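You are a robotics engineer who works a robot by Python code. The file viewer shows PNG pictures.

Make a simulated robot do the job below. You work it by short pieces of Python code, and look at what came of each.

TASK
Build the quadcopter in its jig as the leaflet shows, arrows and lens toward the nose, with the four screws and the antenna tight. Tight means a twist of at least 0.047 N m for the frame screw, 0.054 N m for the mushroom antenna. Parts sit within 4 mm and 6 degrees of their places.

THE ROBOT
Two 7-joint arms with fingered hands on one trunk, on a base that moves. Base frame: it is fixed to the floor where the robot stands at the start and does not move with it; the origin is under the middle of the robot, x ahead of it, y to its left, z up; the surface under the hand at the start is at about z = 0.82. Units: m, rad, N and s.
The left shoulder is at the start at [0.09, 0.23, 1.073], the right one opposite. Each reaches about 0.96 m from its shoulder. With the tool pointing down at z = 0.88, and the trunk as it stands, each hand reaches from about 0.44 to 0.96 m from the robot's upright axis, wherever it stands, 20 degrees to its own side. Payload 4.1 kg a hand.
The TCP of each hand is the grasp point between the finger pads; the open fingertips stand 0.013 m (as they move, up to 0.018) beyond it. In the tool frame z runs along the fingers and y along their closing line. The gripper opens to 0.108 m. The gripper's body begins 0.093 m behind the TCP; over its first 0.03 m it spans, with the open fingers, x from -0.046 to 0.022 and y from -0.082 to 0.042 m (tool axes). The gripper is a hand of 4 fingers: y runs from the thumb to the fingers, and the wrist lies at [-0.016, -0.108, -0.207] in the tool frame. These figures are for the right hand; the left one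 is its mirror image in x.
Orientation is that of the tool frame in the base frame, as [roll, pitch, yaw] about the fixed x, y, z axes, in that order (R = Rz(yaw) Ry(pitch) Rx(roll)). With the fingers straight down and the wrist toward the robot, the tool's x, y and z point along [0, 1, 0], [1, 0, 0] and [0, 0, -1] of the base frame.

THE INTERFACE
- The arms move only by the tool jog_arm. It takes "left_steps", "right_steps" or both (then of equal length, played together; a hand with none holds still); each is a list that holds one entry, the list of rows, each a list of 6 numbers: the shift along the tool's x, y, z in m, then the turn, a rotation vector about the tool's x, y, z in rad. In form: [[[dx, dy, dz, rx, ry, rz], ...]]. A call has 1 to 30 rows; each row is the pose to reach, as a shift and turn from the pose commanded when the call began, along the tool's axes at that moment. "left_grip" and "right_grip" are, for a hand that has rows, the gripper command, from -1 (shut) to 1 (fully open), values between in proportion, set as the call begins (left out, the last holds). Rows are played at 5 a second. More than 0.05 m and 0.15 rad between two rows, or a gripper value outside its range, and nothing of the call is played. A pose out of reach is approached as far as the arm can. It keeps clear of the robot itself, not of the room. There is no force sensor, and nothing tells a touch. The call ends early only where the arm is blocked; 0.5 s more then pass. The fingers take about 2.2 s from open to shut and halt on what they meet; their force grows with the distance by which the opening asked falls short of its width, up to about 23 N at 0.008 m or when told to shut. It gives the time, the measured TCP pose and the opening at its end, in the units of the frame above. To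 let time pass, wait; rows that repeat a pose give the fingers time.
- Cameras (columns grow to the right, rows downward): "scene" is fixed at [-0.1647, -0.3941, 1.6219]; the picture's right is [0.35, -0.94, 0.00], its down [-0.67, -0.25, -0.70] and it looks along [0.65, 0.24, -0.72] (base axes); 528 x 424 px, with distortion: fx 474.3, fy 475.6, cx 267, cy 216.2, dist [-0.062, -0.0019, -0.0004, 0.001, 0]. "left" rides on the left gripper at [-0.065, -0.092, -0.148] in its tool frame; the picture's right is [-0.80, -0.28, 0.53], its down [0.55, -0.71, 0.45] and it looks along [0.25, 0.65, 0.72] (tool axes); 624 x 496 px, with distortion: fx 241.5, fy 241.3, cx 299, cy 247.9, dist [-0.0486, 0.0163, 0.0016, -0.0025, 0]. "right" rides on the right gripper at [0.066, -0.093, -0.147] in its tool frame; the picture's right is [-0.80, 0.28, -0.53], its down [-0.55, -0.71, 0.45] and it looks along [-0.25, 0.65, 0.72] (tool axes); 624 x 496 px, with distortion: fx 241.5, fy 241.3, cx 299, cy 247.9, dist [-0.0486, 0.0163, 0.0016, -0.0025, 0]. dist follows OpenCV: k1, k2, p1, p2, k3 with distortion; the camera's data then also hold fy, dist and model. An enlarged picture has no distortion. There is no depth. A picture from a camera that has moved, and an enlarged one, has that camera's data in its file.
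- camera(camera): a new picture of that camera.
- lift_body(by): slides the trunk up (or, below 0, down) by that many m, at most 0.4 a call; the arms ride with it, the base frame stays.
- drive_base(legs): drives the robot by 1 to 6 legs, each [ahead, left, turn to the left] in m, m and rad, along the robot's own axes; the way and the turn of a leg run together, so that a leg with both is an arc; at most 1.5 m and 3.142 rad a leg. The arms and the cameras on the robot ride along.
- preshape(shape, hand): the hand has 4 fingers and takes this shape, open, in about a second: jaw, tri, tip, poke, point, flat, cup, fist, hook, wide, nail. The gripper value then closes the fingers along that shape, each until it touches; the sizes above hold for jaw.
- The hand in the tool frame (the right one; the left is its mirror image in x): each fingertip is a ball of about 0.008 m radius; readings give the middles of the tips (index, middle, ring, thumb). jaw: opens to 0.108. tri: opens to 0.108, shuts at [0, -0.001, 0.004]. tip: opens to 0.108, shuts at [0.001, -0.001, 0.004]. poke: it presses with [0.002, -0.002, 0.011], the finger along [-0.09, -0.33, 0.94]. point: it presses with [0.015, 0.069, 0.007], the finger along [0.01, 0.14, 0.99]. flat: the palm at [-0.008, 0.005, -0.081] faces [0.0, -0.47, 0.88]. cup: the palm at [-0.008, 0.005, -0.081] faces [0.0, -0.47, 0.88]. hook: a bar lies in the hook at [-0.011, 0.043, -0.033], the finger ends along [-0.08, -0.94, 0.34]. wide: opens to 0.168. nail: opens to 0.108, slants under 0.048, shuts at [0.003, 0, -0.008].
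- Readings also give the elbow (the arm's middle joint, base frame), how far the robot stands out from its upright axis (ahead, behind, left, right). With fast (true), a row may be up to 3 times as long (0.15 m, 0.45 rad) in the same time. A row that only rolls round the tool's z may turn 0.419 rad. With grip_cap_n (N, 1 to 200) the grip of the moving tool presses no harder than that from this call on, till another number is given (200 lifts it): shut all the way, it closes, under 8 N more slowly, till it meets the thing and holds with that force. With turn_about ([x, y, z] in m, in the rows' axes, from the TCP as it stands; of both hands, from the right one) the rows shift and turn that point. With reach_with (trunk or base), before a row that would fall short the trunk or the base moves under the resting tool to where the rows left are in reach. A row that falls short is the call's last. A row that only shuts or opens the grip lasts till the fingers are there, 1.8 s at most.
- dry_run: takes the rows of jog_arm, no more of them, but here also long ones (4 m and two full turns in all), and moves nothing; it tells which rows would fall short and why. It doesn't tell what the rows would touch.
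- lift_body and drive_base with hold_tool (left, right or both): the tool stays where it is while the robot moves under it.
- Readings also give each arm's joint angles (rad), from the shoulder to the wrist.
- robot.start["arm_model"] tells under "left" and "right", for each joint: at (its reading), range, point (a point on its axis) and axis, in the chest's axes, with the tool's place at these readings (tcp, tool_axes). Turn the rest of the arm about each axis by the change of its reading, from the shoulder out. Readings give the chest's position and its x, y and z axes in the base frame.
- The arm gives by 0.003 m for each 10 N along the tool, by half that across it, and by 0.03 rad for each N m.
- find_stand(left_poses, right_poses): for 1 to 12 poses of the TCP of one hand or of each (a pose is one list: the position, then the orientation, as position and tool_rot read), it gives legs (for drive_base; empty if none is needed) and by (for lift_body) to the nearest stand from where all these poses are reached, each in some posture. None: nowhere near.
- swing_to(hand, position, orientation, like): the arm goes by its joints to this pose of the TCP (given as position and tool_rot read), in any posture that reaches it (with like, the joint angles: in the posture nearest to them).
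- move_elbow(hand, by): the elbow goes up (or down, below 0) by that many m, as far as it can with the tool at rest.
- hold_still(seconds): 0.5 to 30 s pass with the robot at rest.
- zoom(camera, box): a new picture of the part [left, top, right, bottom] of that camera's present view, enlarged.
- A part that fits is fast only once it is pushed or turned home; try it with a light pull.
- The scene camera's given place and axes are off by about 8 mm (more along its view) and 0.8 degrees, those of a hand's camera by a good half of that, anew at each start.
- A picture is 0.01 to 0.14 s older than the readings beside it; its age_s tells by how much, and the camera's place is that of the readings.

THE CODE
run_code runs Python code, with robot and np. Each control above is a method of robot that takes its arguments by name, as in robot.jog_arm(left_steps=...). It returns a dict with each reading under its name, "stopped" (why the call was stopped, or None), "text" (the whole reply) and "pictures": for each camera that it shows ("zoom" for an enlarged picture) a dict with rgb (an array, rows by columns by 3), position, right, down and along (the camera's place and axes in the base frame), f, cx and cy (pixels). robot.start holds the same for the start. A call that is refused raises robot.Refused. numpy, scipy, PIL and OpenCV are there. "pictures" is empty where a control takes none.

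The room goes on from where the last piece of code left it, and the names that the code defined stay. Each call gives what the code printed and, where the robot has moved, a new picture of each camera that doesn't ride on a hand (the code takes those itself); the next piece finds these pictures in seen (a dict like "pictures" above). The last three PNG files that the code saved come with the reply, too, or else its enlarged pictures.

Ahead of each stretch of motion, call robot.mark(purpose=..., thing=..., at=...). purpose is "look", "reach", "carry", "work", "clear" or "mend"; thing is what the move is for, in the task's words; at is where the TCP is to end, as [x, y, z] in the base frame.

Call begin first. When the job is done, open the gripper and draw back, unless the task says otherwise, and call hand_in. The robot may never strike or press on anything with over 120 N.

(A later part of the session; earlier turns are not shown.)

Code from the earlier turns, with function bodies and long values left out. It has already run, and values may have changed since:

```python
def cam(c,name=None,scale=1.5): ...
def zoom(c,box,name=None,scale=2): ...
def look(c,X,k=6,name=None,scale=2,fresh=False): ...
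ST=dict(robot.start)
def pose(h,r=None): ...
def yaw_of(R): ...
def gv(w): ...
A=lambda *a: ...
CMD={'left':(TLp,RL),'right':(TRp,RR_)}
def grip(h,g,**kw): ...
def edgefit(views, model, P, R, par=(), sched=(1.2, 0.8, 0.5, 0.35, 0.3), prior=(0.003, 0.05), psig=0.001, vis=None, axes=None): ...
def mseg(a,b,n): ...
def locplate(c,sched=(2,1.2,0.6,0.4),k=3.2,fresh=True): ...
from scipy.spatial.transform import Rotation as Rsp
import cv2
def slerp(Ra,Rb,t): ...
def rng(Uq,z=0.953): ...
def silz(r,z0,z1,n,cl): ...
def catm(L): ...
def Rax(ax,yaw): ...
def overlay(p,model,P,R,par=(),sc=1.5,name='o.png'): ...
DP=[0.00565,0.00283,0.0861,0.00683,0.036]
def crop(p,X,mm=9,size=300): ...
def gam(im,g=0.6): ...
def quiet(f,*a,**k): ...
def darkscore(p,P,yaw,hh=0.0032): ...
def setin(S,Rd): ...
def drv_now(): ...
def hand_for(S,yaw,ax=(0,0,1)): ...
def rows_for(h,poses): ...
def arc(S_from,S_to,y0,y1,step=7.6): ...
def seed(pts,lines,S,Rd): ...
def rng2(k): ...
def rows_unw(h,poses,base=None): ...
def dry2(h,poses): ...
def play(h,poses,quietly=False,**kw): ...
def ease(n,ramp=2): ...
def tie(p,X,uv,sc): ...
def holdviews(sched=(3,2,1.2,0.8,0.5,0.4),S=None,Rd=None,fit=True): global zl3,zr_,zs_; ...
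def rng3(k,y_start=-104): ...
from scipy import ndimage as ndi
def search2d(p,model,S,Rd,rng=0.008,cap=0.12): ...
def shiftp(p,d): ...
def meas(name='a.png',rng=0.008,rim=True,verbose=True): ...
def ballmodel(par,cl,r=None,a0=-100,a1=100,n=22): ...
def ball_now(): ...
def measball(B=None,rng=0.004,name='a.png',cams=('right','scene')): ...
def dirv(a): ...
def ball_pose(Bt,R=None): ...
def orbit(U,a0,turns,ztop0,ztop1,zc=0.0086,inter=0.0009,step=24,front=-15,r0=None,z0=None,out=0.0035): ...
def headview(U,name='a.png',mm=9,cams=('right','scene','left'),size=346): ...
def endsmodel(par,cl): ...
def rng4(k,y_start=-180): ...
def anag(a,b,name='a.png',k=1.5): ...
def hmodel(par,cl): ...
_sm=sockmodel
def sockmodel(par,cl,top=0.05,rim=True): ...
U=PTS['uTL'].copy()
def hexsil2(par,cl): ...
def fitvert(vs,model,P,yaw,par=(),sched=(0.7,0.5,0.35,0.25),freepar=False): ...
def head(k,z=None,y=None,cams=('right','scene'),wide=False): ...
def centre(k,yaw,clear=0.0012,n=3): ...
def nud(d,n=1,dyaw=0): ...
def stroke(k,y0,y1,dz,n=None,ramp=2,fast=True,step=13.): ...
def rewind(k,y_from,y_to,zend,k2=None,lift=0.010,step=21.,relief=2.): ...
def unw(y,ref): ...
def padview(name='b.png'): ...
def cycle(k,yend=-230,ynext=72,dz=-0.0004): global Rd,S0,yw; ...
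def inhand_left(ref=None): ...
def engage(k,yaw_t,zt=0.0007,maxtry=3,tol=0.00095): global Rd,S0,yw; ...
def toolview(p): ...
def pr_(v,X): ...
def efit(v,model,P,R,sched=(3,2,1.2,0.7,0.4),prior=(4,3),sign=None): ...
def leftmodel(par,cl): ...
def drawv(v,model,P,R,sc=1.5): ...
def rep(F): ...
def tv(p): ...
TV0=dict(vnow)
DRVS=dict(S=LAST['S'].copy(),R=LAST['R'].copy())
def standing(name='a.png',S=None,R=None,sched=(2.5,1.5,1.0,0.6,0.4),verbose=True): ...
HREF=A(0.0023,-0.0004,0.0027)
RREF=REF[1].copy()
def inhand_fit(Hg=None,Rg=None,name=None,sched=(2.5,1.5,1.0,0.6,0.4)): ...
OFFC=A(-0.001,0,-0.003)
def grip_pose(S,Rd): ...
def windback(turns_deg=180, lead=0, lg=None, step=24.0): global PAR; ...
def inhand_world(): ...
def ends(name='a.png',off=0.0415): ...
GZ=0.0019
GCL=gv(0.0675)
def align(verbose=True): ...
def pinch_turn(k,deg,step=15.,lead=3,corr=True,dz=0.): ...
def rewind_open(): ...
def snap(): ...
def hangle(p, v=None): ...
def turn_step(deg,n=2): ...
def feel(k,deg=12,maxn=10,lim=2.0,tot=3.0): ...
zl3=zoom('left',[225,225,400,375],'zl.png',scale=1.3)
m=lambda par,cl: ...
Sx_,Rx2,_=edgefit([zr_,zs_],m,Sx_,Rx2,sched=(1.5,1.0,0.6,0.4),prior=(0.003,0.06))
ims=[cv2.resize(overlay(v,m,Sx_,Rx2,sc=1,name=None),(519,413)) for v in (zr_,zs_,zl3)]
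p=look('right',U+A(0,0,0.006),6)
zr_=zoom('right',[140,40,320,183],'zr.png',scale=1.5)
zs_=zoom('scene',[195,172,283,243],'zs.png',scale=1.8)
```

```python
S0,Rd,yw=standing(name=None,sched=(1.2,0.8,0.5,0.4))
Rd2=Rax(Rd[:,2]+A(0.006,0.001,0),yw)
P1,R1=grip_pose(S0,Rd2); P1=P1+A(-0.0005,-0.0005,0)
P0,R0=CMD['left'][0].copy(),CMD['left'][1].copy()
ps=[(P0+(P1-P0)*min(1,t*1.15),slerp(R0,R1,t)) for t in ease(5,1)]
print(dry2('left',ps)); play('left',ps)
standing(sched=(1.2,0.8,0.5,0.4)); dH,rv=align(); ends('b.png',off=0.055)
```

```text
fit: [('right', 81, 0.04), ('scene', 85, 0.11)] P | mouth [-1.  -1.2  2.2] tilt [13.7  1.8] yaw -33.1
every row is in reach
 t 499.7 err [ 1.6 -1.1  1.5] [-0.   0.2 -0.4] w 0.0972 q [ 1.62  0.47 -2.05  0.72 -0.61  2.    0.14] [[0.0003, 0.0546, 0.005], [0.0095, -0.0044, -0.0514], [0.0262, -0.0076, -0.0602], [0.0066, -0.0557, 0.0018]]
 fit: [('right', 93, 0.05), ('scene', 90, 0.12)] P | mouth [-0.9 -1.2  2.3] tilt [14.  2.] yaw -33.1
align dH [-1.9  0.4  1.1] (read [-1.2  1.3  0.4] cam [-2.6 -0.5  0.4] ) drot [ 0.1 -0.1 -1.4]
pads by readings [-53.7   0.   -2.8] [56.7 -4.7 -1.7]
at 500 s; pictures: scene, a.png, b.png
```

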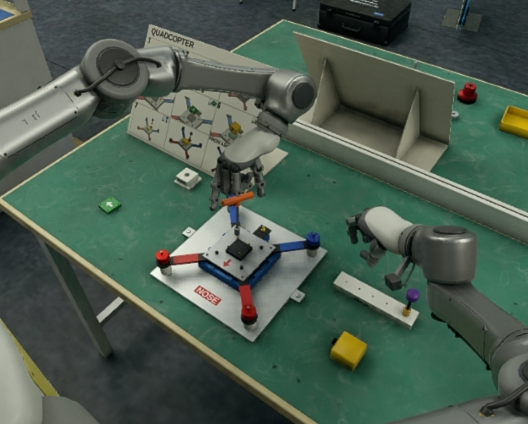

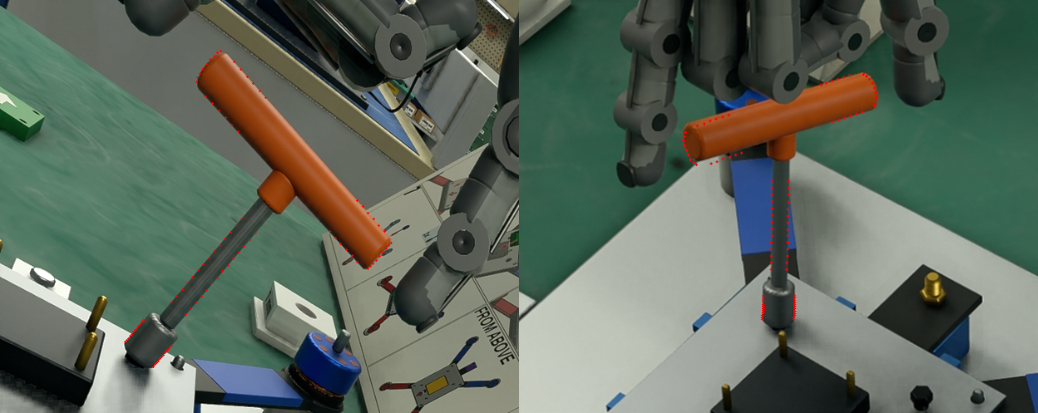

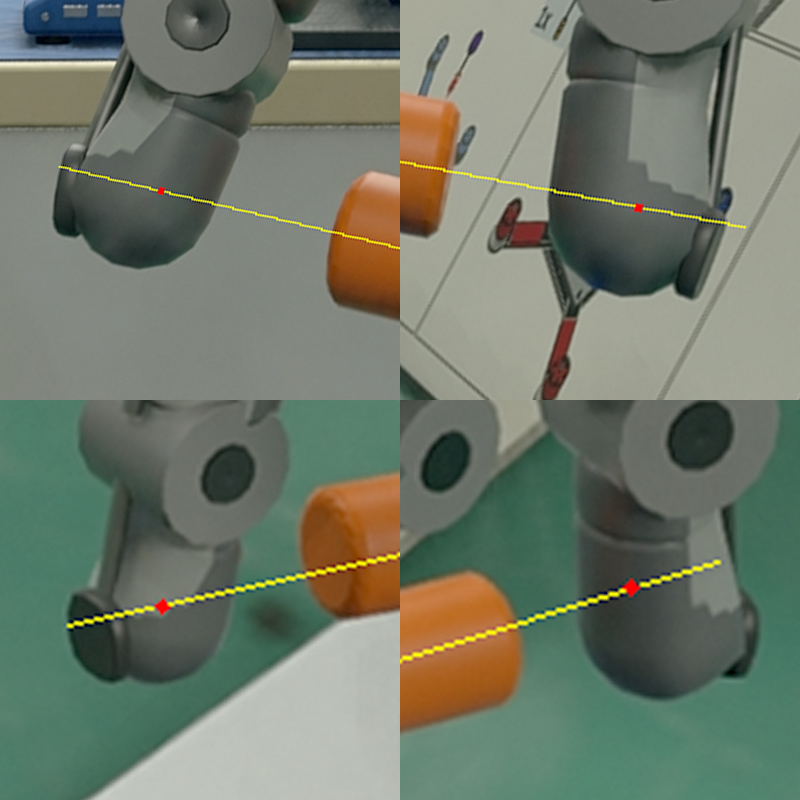

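```python
P0,R0=CMD['left'][0].copy(),CMD['left'][1].copy()
P1=P0+R0@A(-0.0012,0,0.0003); R1=R0@Rsp.from_rotvec([0,0,np.radians(-1.0)]).as_matrix()
play('left',[(P1,R1)]*4,left_grip=GCL)
S0,Rd,yw=standing(name=None,sched=(1.2,0.8,0.5,0.4)); inhand_fit()
setin(S0,Rd); Se=A(S0[0],S0[1],U[2]+0.0009)
play('left',[hand_for(S0+(Se-S0)*t*t,yw,Rd[:,2]*(1-t)+A(0,0,1)*t) for t in ease(6,1)])
DRVS.update(S=Se,R=Rax((0,0,1),yw)); standing(); inhand_fit(name='b.png')
```

```text
t 501.6 err [0.5 1.  1.7] [ 0.2 -0.2 -0.3] w 0.0684 q [ 1.62  0.48 -2.04  0.73 -0.61  1.99  0.16] [[0.0004, 0.041, 0.0037], [0.0091, -0.0039, -0.0601], [0.0273, -0.0064, -0.0691], [0.004, -0.0418, 0.0028]]
 fit: [('right', 82, 0.08), ('scene', 72, 0.15)] P | mouth [-0.7 -0.9  2.2] tilt [13.4  2.7] yaw -35.6
in hand dH [-5.1 -0.8 -1.3] drot [0.  3.6 1.9] score 0.94
 t 503.3 err [0.2 0.2 0.3] [ 0.1  0.  -0.1] w 0.0707 q [ 1.73  0.56 -2.04  1.06 -0.71  1.73  0.39] [[-0.0001, 0.0408, 0.0049], [0.0089, -0.0025, -0.063], [0.027, -0.0049, -0.0697], [0.004, -0.0418, 0.0028]]
 fit: [('right', 87, 0.03), ('scene', 81, 0.09)] P | mouth [-0.8 -1.2  0.9] tilt [1.4 2.4] yaw -33.8
in hand dH [-5.7 -1.8 -2.7] drot [0.6 3.2 2.5] score 0.93
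at 503 s; pictures: scene, a.png, b.png
```

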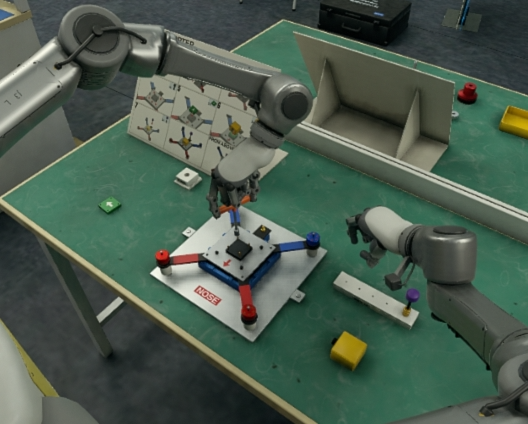

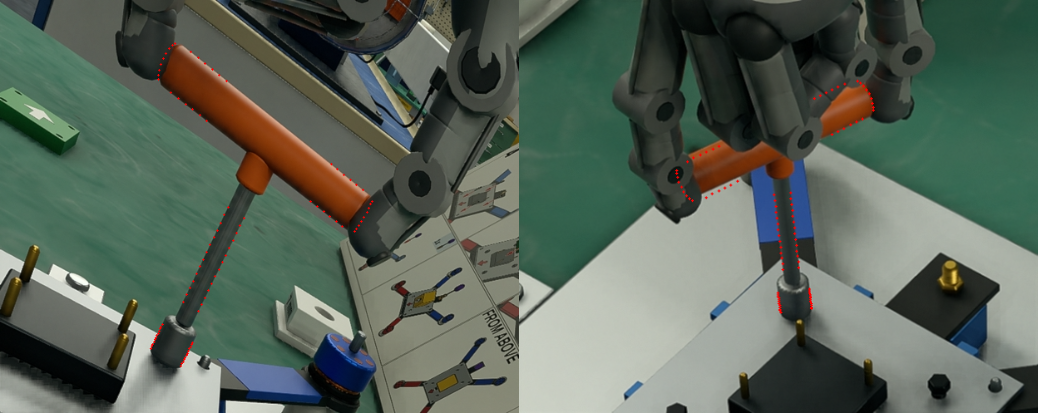

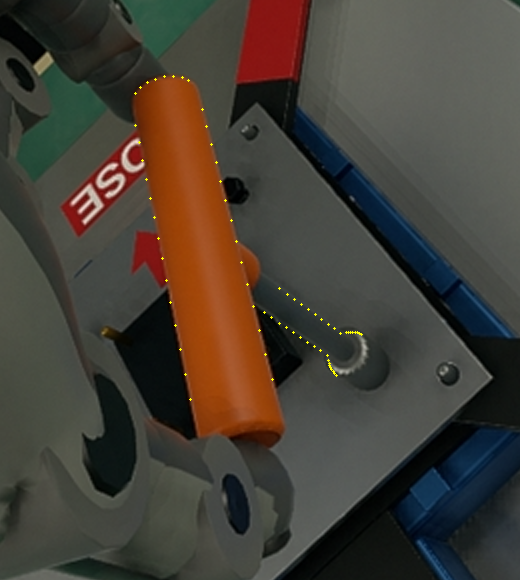

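```python
def fork_pose(yaw_handle,phi,dzp=0.0012,S=None):
    S=DRVS['S'] if S is None else S
    P,R=grip_pose(S,Rax((0,0,1),yaw_handle+phi)); return P+A(0,0,0.0013+dzp)+R@A(0.0005,0,0),R
def to_fork(phi=38,lead=2,extra=0):
    P0,R0=CMD['left'][0].copy(),CMD['left'][1].copy(); y=DRVS['yaw']
    P1,R1=fork_pose(y,phi); ps=[(P0,R0)]*lead+[(P0+(P1-P0)*t,slerp(R0,R1,t)) for t in ease(4,1)]
    play('left',ps,fast=True,left_grip=gv(0.086)); DRVS['R']=Rax((0,0,1),y); return standing()
robot.mark(purpose='work',thing='tail-left screw',at=[float(v) for v in fork_pose(DRVS['yaw'],20)[0]])
S0,Rd,yw=to_fork()
def padsrel():
    S2,R2=DRVS['S'],DRVS['R']; Hc=S2+R2[:,2]*0.0861; Pm,Rm=pose('left'); T_=np.array(ST['left_fingertips'])
    a,b=R2.T@(Pm+Rm@T_[0]+A(0,0,GZ)-Hc),R2.T@(Pm+Rm@T_[3]+A(0,0,GZ)-Hc); print('pads',(a*1000).round(1),(b*1000).round(1)); return a,b
padsrel()
```

```text
t 506.0 err [-0.4  1.1  1.3] [ 0.  -0.1 -0.3] w 0.0859 q [ 1.7   0.73 -2.02  1.21 -0.48  1.44  0.89] [[0.0001, 0.0509, 0.004], [0.0092, -0.0035, -0.0512], [0.0273, -0.0072, -0.0605], [0.0062, -0.0504, 0.0032]]
 fit: [('right', 94, 0.04), ('scene', 85, 0.1)] P  | mouth [-0.6 -1.1  0.7] tilt [-0.1 -0. ] yaw -33.9
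pads [-41.8 -32.    2.6] [39.1 29.2  1.5]
at 506 s; pictures: scene, a.png
```

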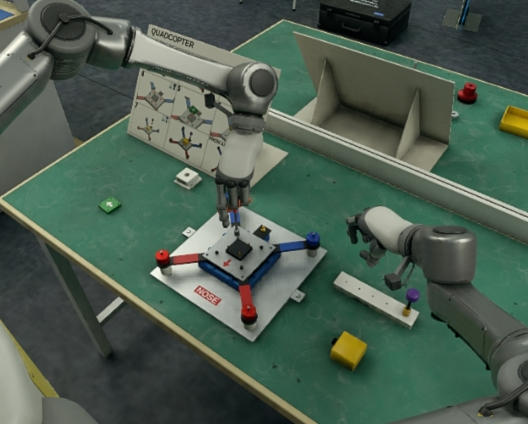

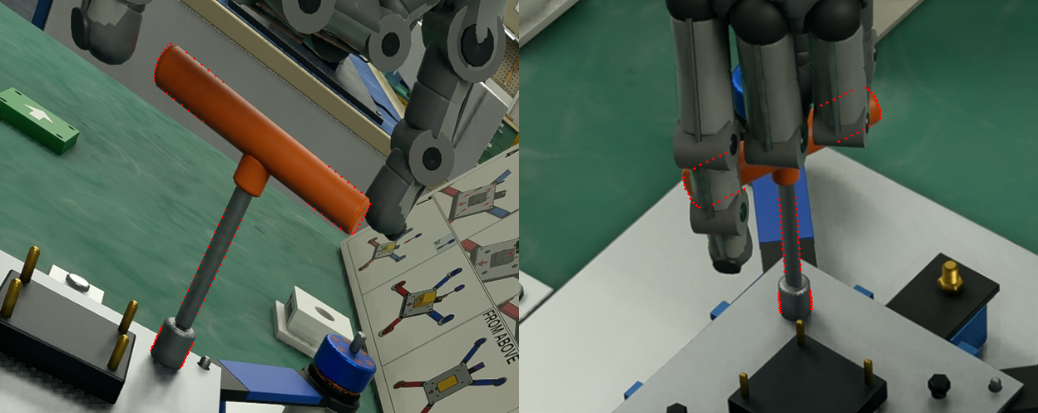

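```python
BOX=[225,225,400,375]
def fork_handle(phi_guess):
    # handle's turn in the hand, from the hand camera
    best=None
    for d in (-5,0,5):
        Rg=Rsp.from_euler('z',phi_guess+d,degrees=True).as_matrix()@RREF
        p=zoom('left',[170,150,470,388]) if best is None else p
        v=dict(TV0); v['rgb']=p['rgb']; F=efit(v,forkmodel,HREF+A(0,0,0.002)-Rg[:,2]*0.0861,Rg,sched=(2.5,1.5,1.0,0.6,0.4),prior=(2,1.5))
        M,T=forkmodel((),F[1].T@(v['position']-F[0])); uv=pr_(v,M@F[1].T+F[0])
        G=np.linalg.norm(np.dstack(np.gradient(ndi.gaussian_filter(np.log(v['rgb'].astype(np.float32)+12),(1,1,0)),axis=(0,1))),axis=2)
        sc=np.mean(np.tanh(ndi.map_coordinates(G,[uv[:,1],uv[:,0]],order=1)/0.08))
        if best is None or sc>best[0]: best=(sc,F,v)
    sc,F,v=best; x=F[1][:,0]; x0=RREF[:,0]
    return np.degrees(np.arctan2(x[1],x[0])-np.arctan2(x0[1],x0[0])),sc,drawv(v,forkmodel,F[0],F[1],sc=2)[380:960,330:850]
def forkmodel(par,cl):
    H,r=DP[2],DP[3]; o=[]
    cy,cz=cl[1],cl[2]-H; aa=np.arctan2(cz,cy); b=np.arccos(r/np.hypot(cy,cz))
    for s in (1,-1):
        y,z=r*np.cos(aa+s*b),H+r*np.sin(aa+s*b); o.append(mseg(A(-0.032,y,z),A(0.012,y,z),14))
    return catm(o+silz(DP[1],0.022,0.058,10,cl))
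P0,R0=CMD['left'][0].copy(),CMD['left'][1].copy()
P1,R1=fork_pose(yw,31); P1=P1+Rd[:,0]*0.001
play('left',[(P0,R0)]*2+[(P0+(P1-P0)*t,slerp(R0,R1,t)) for t in (0.2,0.6,1)],left_grip=gv(0.047))
standing(); padsrel(); ph,sc,im=fork_handle(31); print(ph,sc); cv2.imwrite('b.png',im)
ZA=zoom('left',BOX,'zl.png',scale=1.5)
```

```text
t 509.4 err [1.9 0.3 1.3] [-0.1 -0.3 -0.1] w 0.0453 q [ 1.7   0.69 -2.02  1.16 -0.52  1.52  0.79] [[-0.0007, 0.0316, 0.005], [0.0092, -0.0035, -0.0512], [0.0273, -0.0072, -0.0605], [0.0029, -0.032, 0.0025]]
 fit: [('right', 88, 0.03), ('scene', 84, 0.1)] P  | mouth [-0.6 -1.   0.7] tilt [-0.2 -0.2] yaw -35.0
pads [-26.2 -14.9   1.1] [28.3 18.2  2.1]
34.24354450493207 0.985837
at 509 s; pictures: scene, a.png, b.png, zl.png
```

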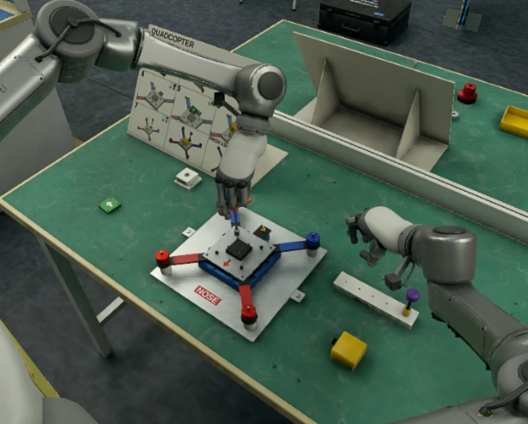

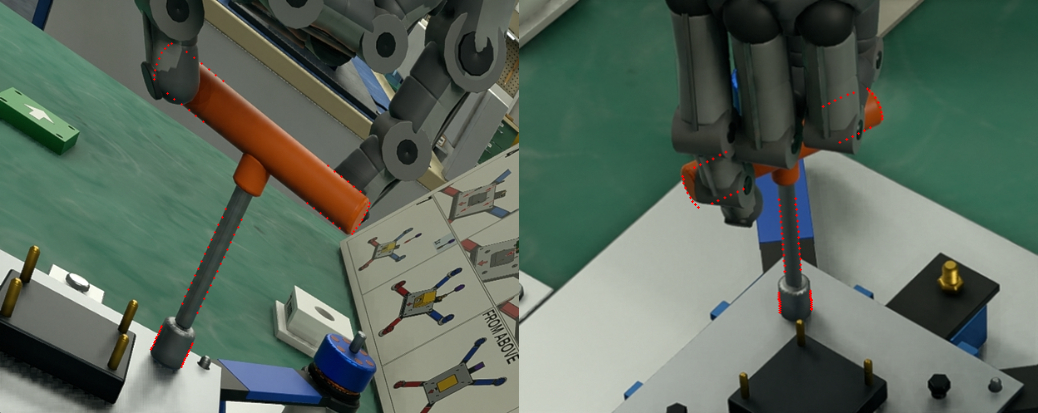

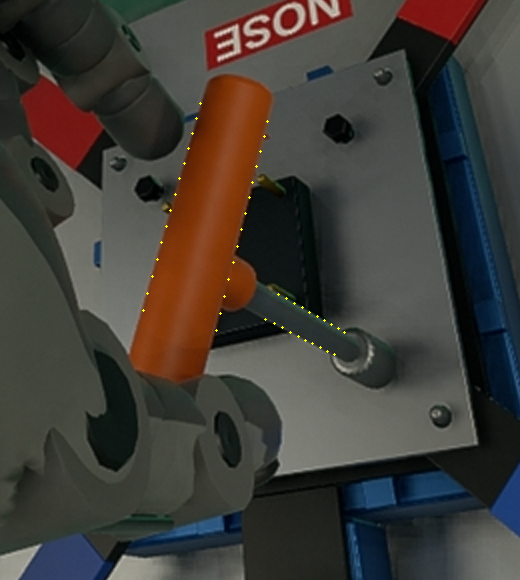

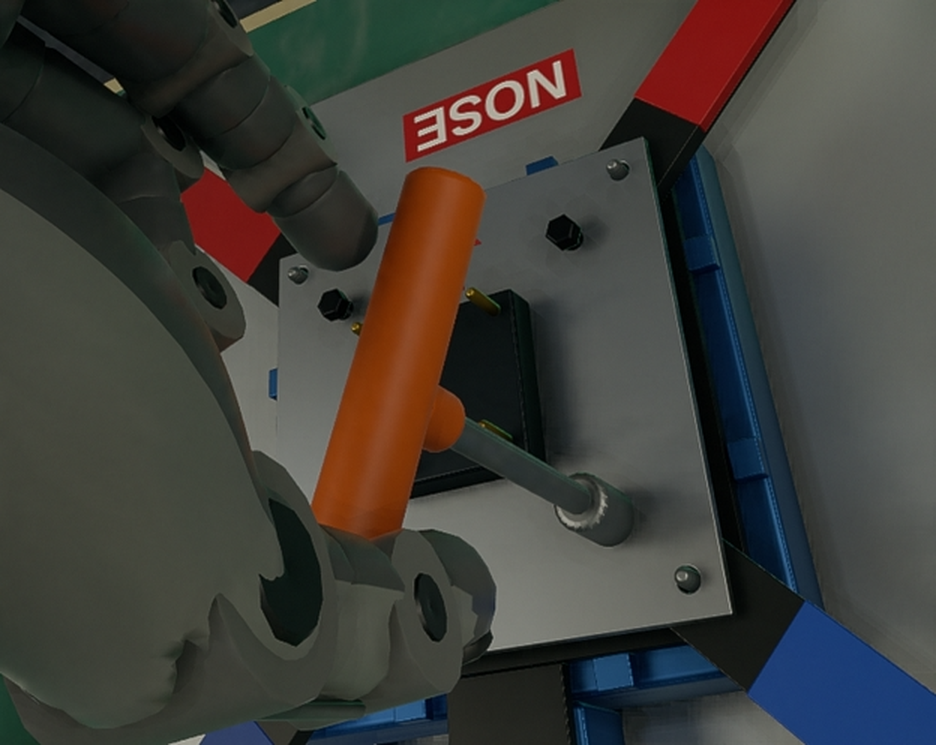

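```python
robot.mark(purpose='work',thing='frame screw, tail left: tighten with the hex driver',at=CMD['left'][0].tolist())
turn_step(10,2)
standing('b.png'); padsrel()
phi,sc,im=fork_handle(26); print(phi,sc); cv2.imwrite('c.png',im)
ZB=zoom('left',BOX); anag(ZA,ZB); print(ST['left_fingertips'],ST['left_width'])
```

```text
fit: [('right', 90, 0.04), ('scene', 82, 0.1)] P  | mouth [-0.6 -1.   0.7] tilt [-0.7 -1.1] yaw -37.1
pads [-28.8 -10.8   0.9] [29.5 15.7  1.7]
20.48769358275527 0.9559159
[[0.0005, 0.032, 0.0047], [0.0092, -0.0035, -0.0512], [0.0273, -0.0072, -0.0605], [0.0029, -0.032, 0.0025]] 0.0462
at 510 s; pictures: scene, b.png, c.png, a.png
```

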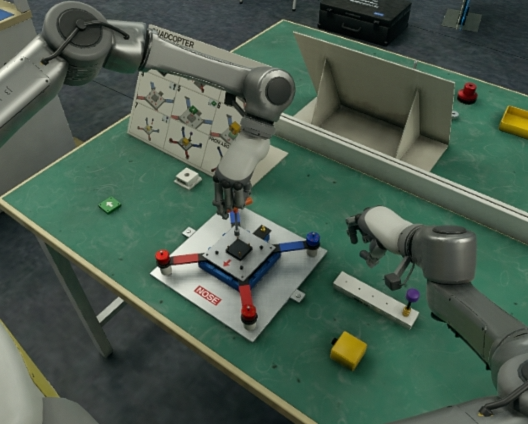

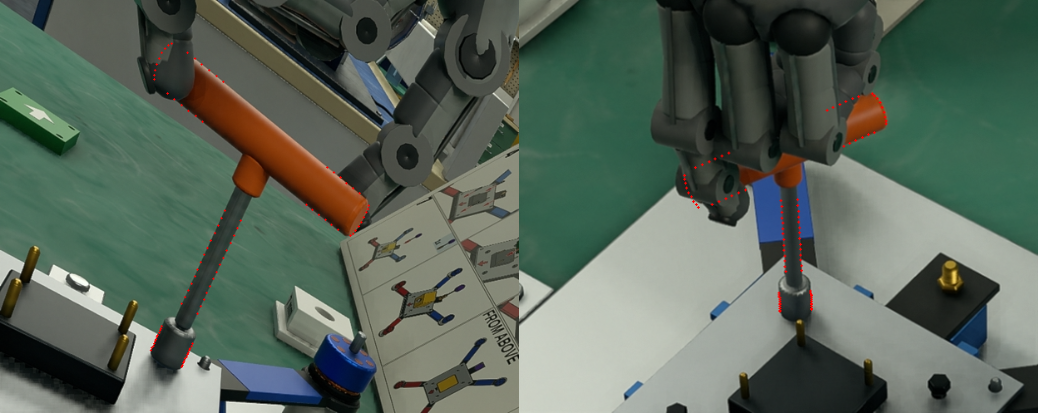

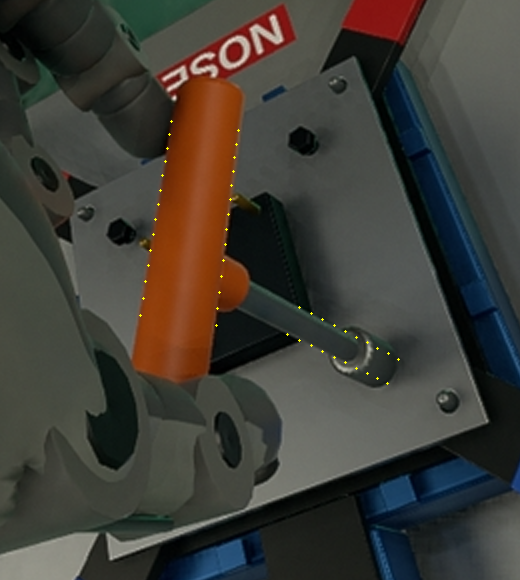

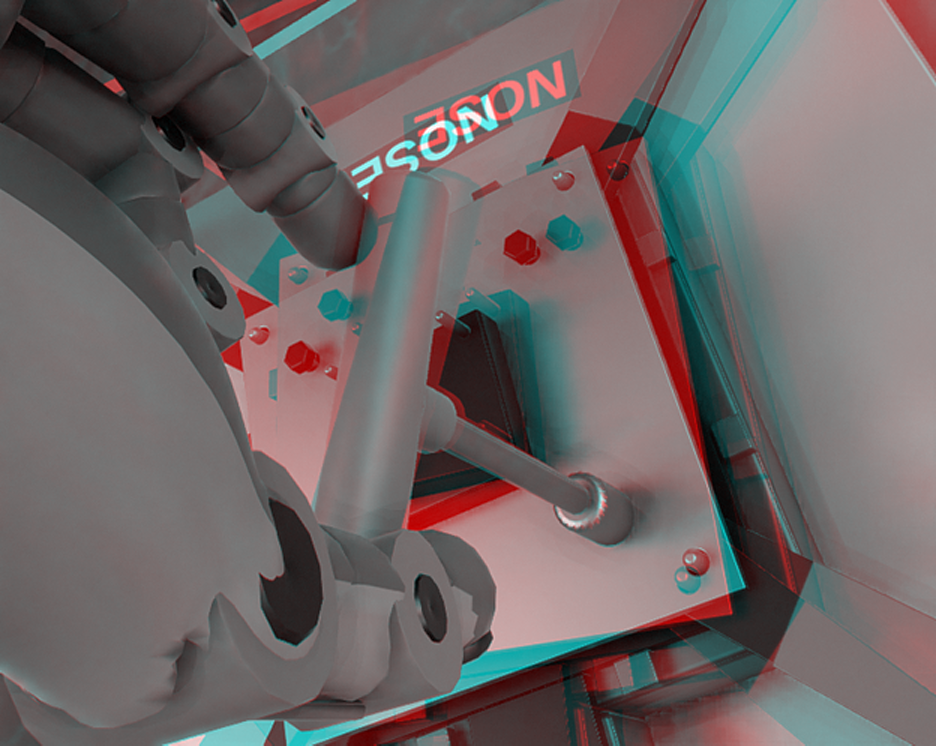

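```python
turn_step(6,2)
standing('b.png'); padsrel()
phi,sc,im=fork_handle(18); print(phi,sc); cv2.imwrite('c.png',im)
ZC=zoom('left',BOX); anag(ZA,ZC); print(ST['left_fingertips'],ST['left_width'],yaw_of(pose('left')[1]),yaw_of(CMD['left'][1]))
```

```text
fit: [('right', 91, 0.04), ('scene', 86, 0.11)] P | mouth [-0.6 -1.1  0.8] tilt [-0.7 -1.4] yaw -39.5
pads [-29.5 -10.1   1.4] [30.7 13.7  2.3]
21.209362499401525 0.9652973
[[0.001, 0.0321, 0.0036], [0.0092, -0.0035, -0.0512], [0.0273, -0.0072, -0.0605], [0.003, -0.0326, 0.0014]] 0.0483 163.83806821120297 163.35615857614368
at 511 s; pictures: scene, b.png, c.png, a.png
```

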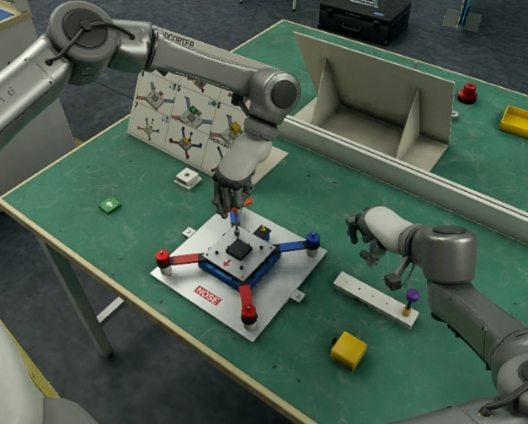

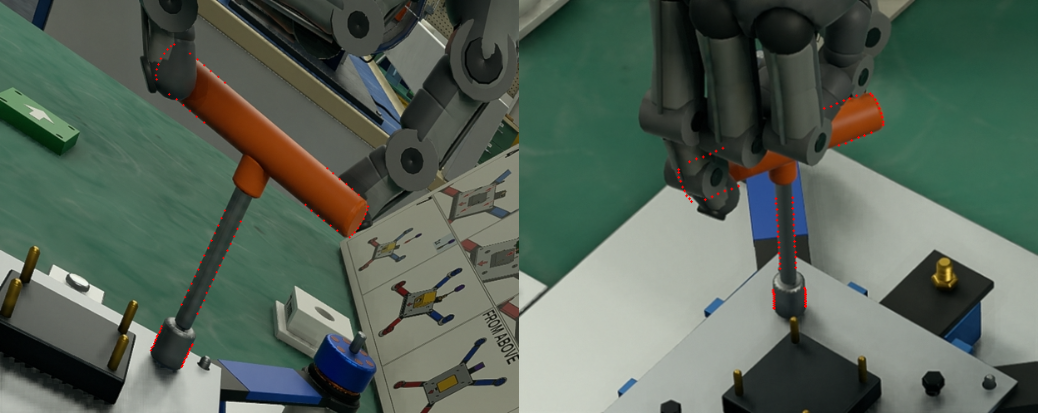

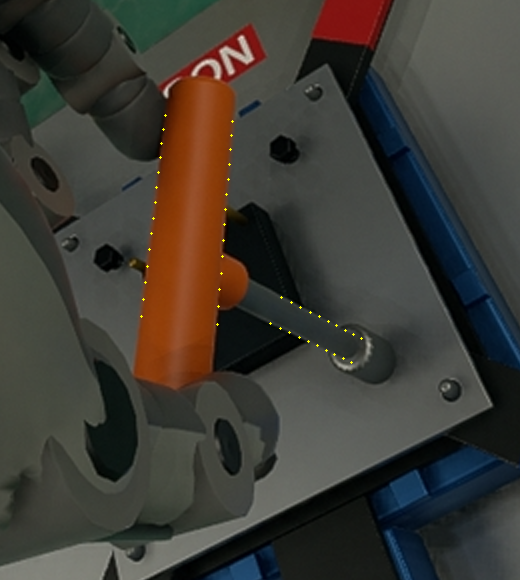

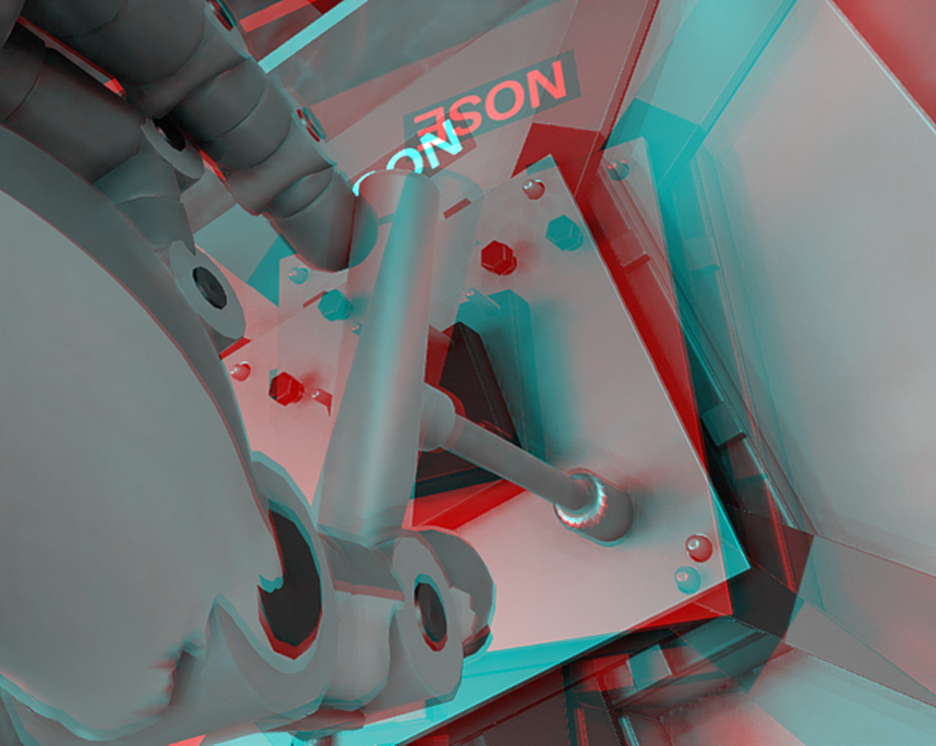

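```python
turn_step(6,2)
standing('b.png'); padsrel()
ZD=zoom('left',BOX); anag(ZC,ZD,'c.png'); anag(ZA,ZD); print(ST['left_fingertips'],ST['left_width'],yaw_of(pose('left')[1]),yaw_of(CMD['left'][1]))
```

```text
fit: [('right', 85, 0.08), ('scene', 86, 0.1)] P  | mouth [-0.4 -1.   0.5] tilt [-1.  -1.7] yaw -42.8
pads [-30.7  -7.4   0.9] [30.7 12.4  1.3]
[[0.0001, 0.0321, 0.0047], [0.0092, -0.0035, -0.0512], [0.0273, -0.0072, -0.0605], [0.003, -0.0323, 0.0031]] 0.0471 157.7059767777794 157.35615857614368
at 512 s; pictures: scene, b.png, c.png, a.png
```

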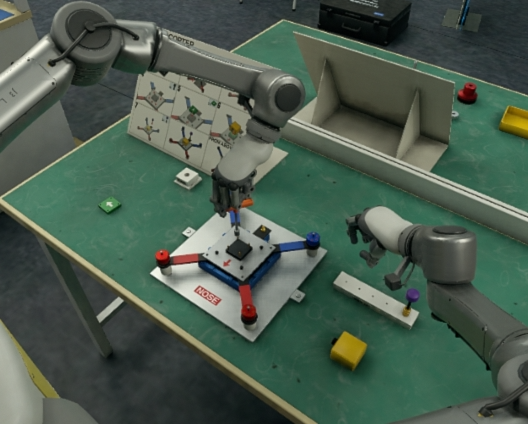

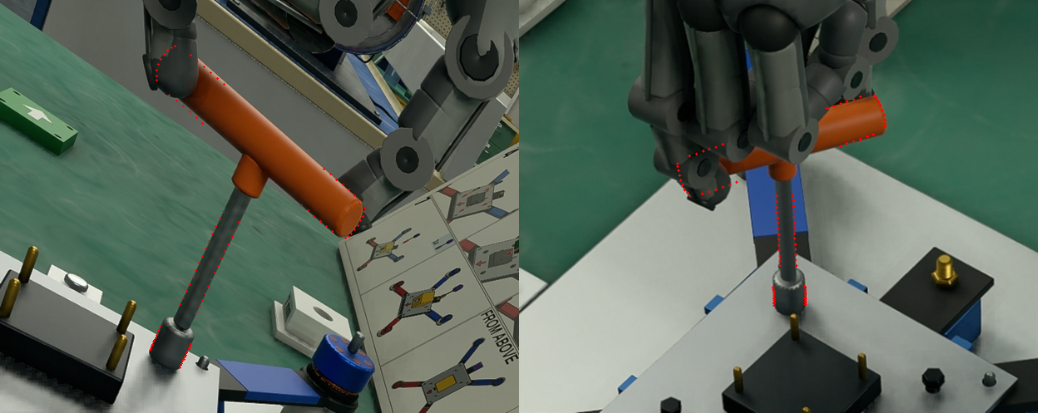

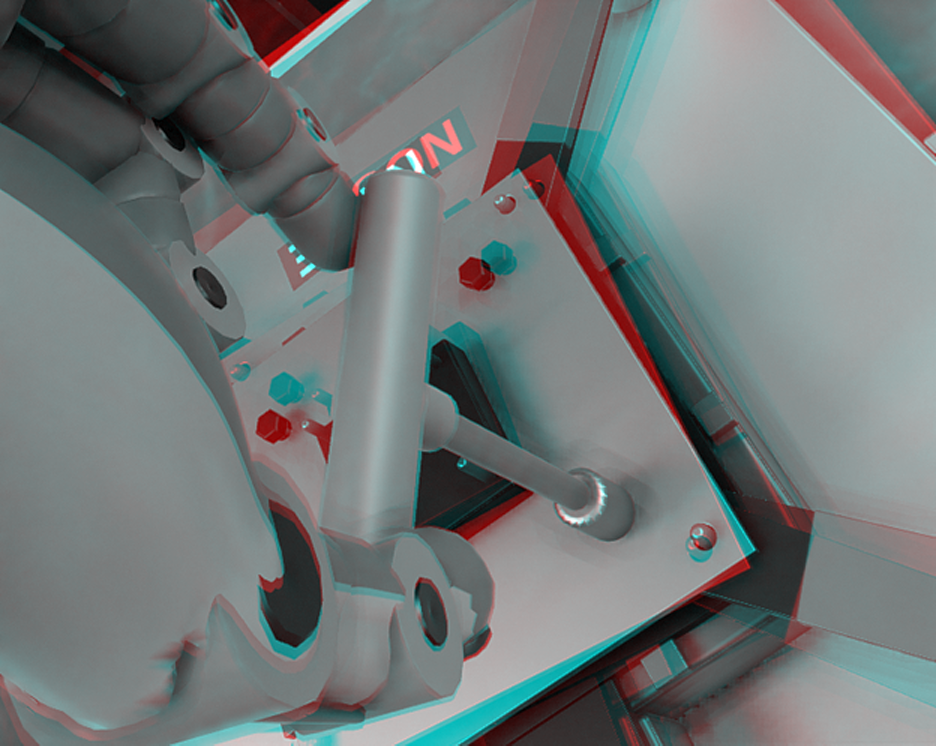

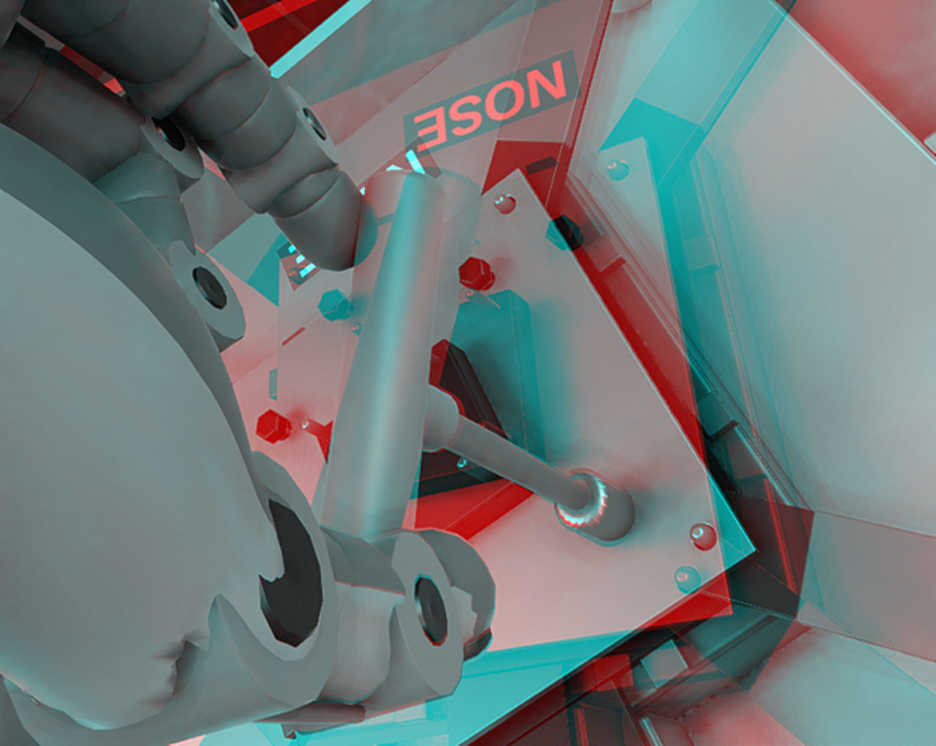

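```python
def omask(p):
    im=p['rgb'].astype(np.float32); r,g,b=im[...,0],im[...,1],im[...,2]
    return (r-g)/(r+g+b+20)
def hedge(p,rows=(150,190,230,320,340)):
    m=ndi.gaussian_filter(omask(p),1.0); out=[]
    for y in rows:
        l=m[y-3:y+4,150:400].mean(0); ok=np.where(l>0.16)[0]
        if len(ok)==0: out.append((np.nan,np.nan)); continue
        seg=np.split(ok,np.where(np.diff(ok)>1)[0]+1); s=max(seg,key=len); out.append((s[0]+150,s[-1]+150))
    return np.array(out)
def tshift(a,b,box):
    x0,y0,x1,y1=box; ga=cv2.cvtColor(a['rgb'],cv2.COLOR_RGB2GRAY).astype(np.float32); gb=cv2.cvtColor(b['rgb'],cv2.COLOR_RGB2GRAY).astype(np.float32)
    ga=cv2.GaussianBlur(ga,(0,0),1.2); gb=cv2.GaussianBlur(gb,(0,0),1.2); m=25
    r=cv2.matchTemplate(gb[y0-m:y1+m,x0-m:x1+m],ga[y0:y1,x0:x1],cv2.TM_CCOEFF_NORMED); _,s,_,(x,y)=cv2.minMaxLoc(r); return (x-m,y-m,round(s,2))
def fstate(p): return 'edge',hedge(p)[:,1].tolist(),'thumb',tshift(ZA,p,(268,375,305,425)),'index',tshift(ZA,p,(180,105,222,150))
print(ZA['rgb'].shape)
for z in (ZA,ZB,ZC,ZD): print(*fstate(z))
ZS=[ZD]
for i in range(3):
    turn_step(15,3); z=zoom('left',BOX); ZS.append(z); print(round(yaw_of(CMD['left'][1])),*fstate(z),ST['left_fingertips'][0],ST['left_fingertips'][3])
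    if hedge(z)[0,1]<hedge(ZD)[0,1]-8: break
anag(ZD,ZS[-1])
```

```text
(497, 624, 3)
edge [318, 308, 299, 275, 269] thumb (0, 0, 1.0) index (0, 0, 1.0)
edge [296, 291, 287, 275, 272] thumb (0, 0, 0.99) index (-1, -1, 0.97)
edge [290, 287, 285, 277, 275] thumb (0, 5, 0.98) index (-3, 1, 0.97)
edge [294, 290, 287, 279, 277] thumb (1, 2, 0.97) index (0, 0, 0.94)
142 edge [292, 289, 285, 280, 278] thumb (0, 1, 0.94) index (-3, 0, 0.89) [0.0003, 0.031, 0.004] [0.003, -0.0323, 0.0031]
127 edge [291, 287, 284, 279, 278] thumb (0, -1, 0.91) index (-3, 0, 0.89) [-0.0001, 0.0319, 0.0031] [0.0022, -0.0313, 0.003]
112 edge [292, 231, 287, 281, 279] thumb (1, 0, 0.87) index (-1, 2, 0.91) [0.0003, 0.0317, 0.0049] [0.0029, -0.0321, 0.0034]
at 515 s; pictures: scene, a.png
```

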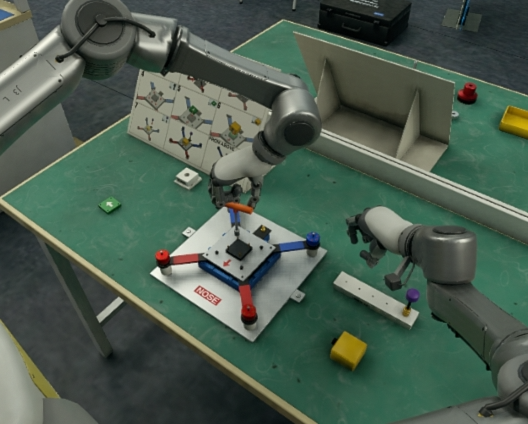

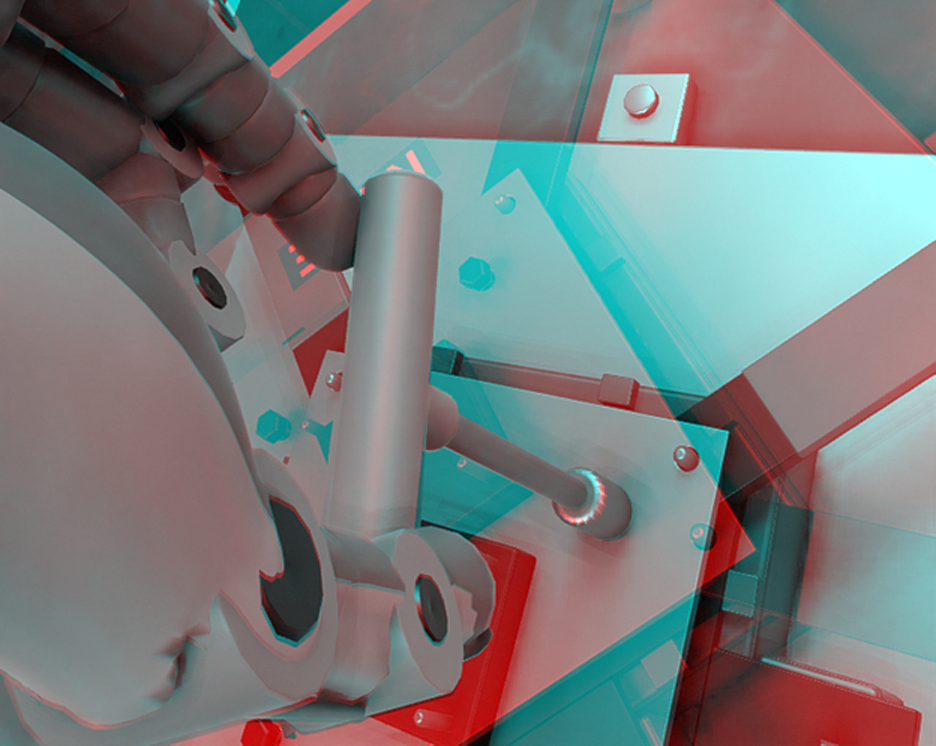

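```python
def lagpx(p):
    e=hedge(p,rows=(145,155,165,325,335,345))[:,1]; return np.median(e[:3])-np.median(e[3:])
print([lagpx(z) for z in [ZA,ZB,ZC]+ZS])
for i in range(7):
    turn_step(20,3); z=zoom('left',BOX); ZS.append(z); print(round(yaw_of(CMD['left'][1])),lagpx(z),*fstate(z),ST['left_fingertips'][0],ST['left_fingertips'][3])
    if lagpx(z)<lagpx(ZD)-12: break
anag(ZD,ZS[-1])
```

```text
[np.float64(46.0), np.float64(23.0), np.float64(14.0), np.float64(16.0), np.float64(14.0), np.float64(12.0), np.float64(12.0)]
92 12.0 edge [290, 287, 285, 279, 278] thumb (1, 6, 0.87) index (-1, 0, 0.77) [-0.0003, 0.0322, 0.004] [0.0028, -0.0319, 0.0026]
72 12.0 edge [291, 289, 286, 280, 279] thumb (1, 1, 0.95) index (0, 1, 0.86) [-0.0005, 0.0316, 0.0036] [0.0033, -0.0319, 0.0026]
52 11.0 edge [290, 288, 285, 280, 279] thumb (1, 7, 0.93) index (-2, 2, 0.92) [-0.0005, 0.0316, 0.0036] [0.0033, -0.0319, 0.0026]
32 9.0 edge [289, 286, 284, 280, 278] thumb (1, 4, 0.95) index (-3, 1, 0.93) [-0.0005, 0.0316, 0.0036] [0.0033, -0.0319, 0.0026]
12 11.0 edge [291, 289, 286, 281, 280] thumb (1, 4, 0.98) index (0, 0, 0.93) [-0.0005, 0.0316, 0.0036] [0.0033, -0.0319, 0.0026]
-8 9.0 edge [289, 287, 285, 281, 280] thumb (0, 1, 0.96) index (-1, -1, 0.8) [-0.0001, 0.0319, 0.0039] [0.0033, -0.0319, 0.0026]
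-28 9.0 edge [289, 287, 285, 281, 280] thumb (1, 6, 0.91) index (17, -25, 0.57) [0.0004, 0.0308, 0.0045] [0.0033, -0.0319, 0.0026]
at 522 s; pictures: scene, a.png
```

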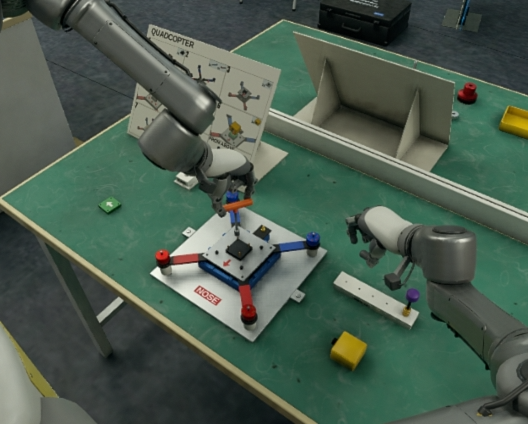

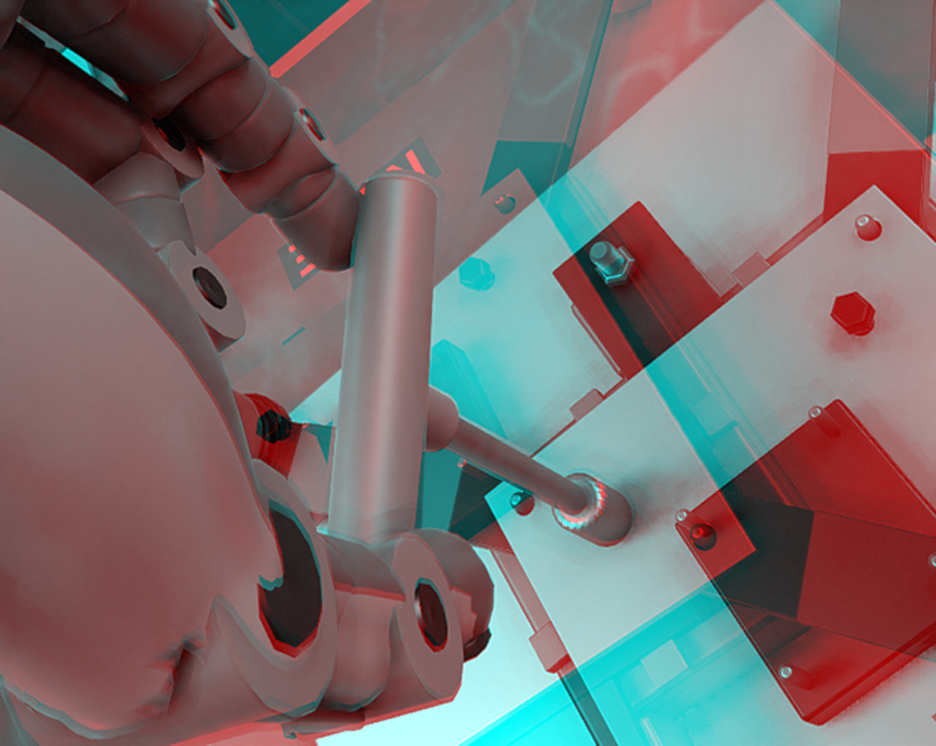

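```python
print(HREF,RREF.round(3),OFFC,GZ,{k:v for k,v in TV0.items() if k!='rgb'})
hy=yaw_of(pose('left')[1]); yd=hy-182.7-20; print(hy,yd)
DRVS['R']=Rax((0,0,1),yd); standing('b.png'); padsrel()
S2,R2=DRVS['S'],DRVS['R']; Hc=S2+R2[:,2]*0.0861
cam('right'); ims=[]
for c in ('right','scene'):
    ims.append(np.hstack([gam(crop(look(c,Hc+R2[:,0]*0.028*sg,6),Hc+R2[:,0]*0.028*sg,25,480),0.7) for sg in (-1,1)]))
cv2.imwrite('a.png',np.vstack(ims))
```

```text
[ 0.0023 -0.0004  0.0027] [[ 0.039 -0.999 -0.004]
 [-0.999 -0.039  0.018]
 [-0.018  0.003 -1.   ]] [-0.001  0.    -0.003] 0.0019 {'f': 487.4, 'cx': 265.4, 'cy': 204.8, 'position': array([-0.0679, -0.088 , -0.1438]), 'right': array([-0.8007, -0.2857,  0.5265]), 'down': array([ 0.5475, -0.7057,  0.4497]), 'along': array([0.2431, 0.6483, 0.7215])}
-25.94849722649862 -228.64849722649862
 fit: [('right', 89, 0.06), ('scene', 86, 0.1)] P  | mouth [-0.6 -1.2  0.6] tilt [-0.3 -0.2] yaw 133.1
pads [-30.1 -12.1   1.5] [29.5  7.6  2.2]
at 522 s; pictures: b.png, a.png
```

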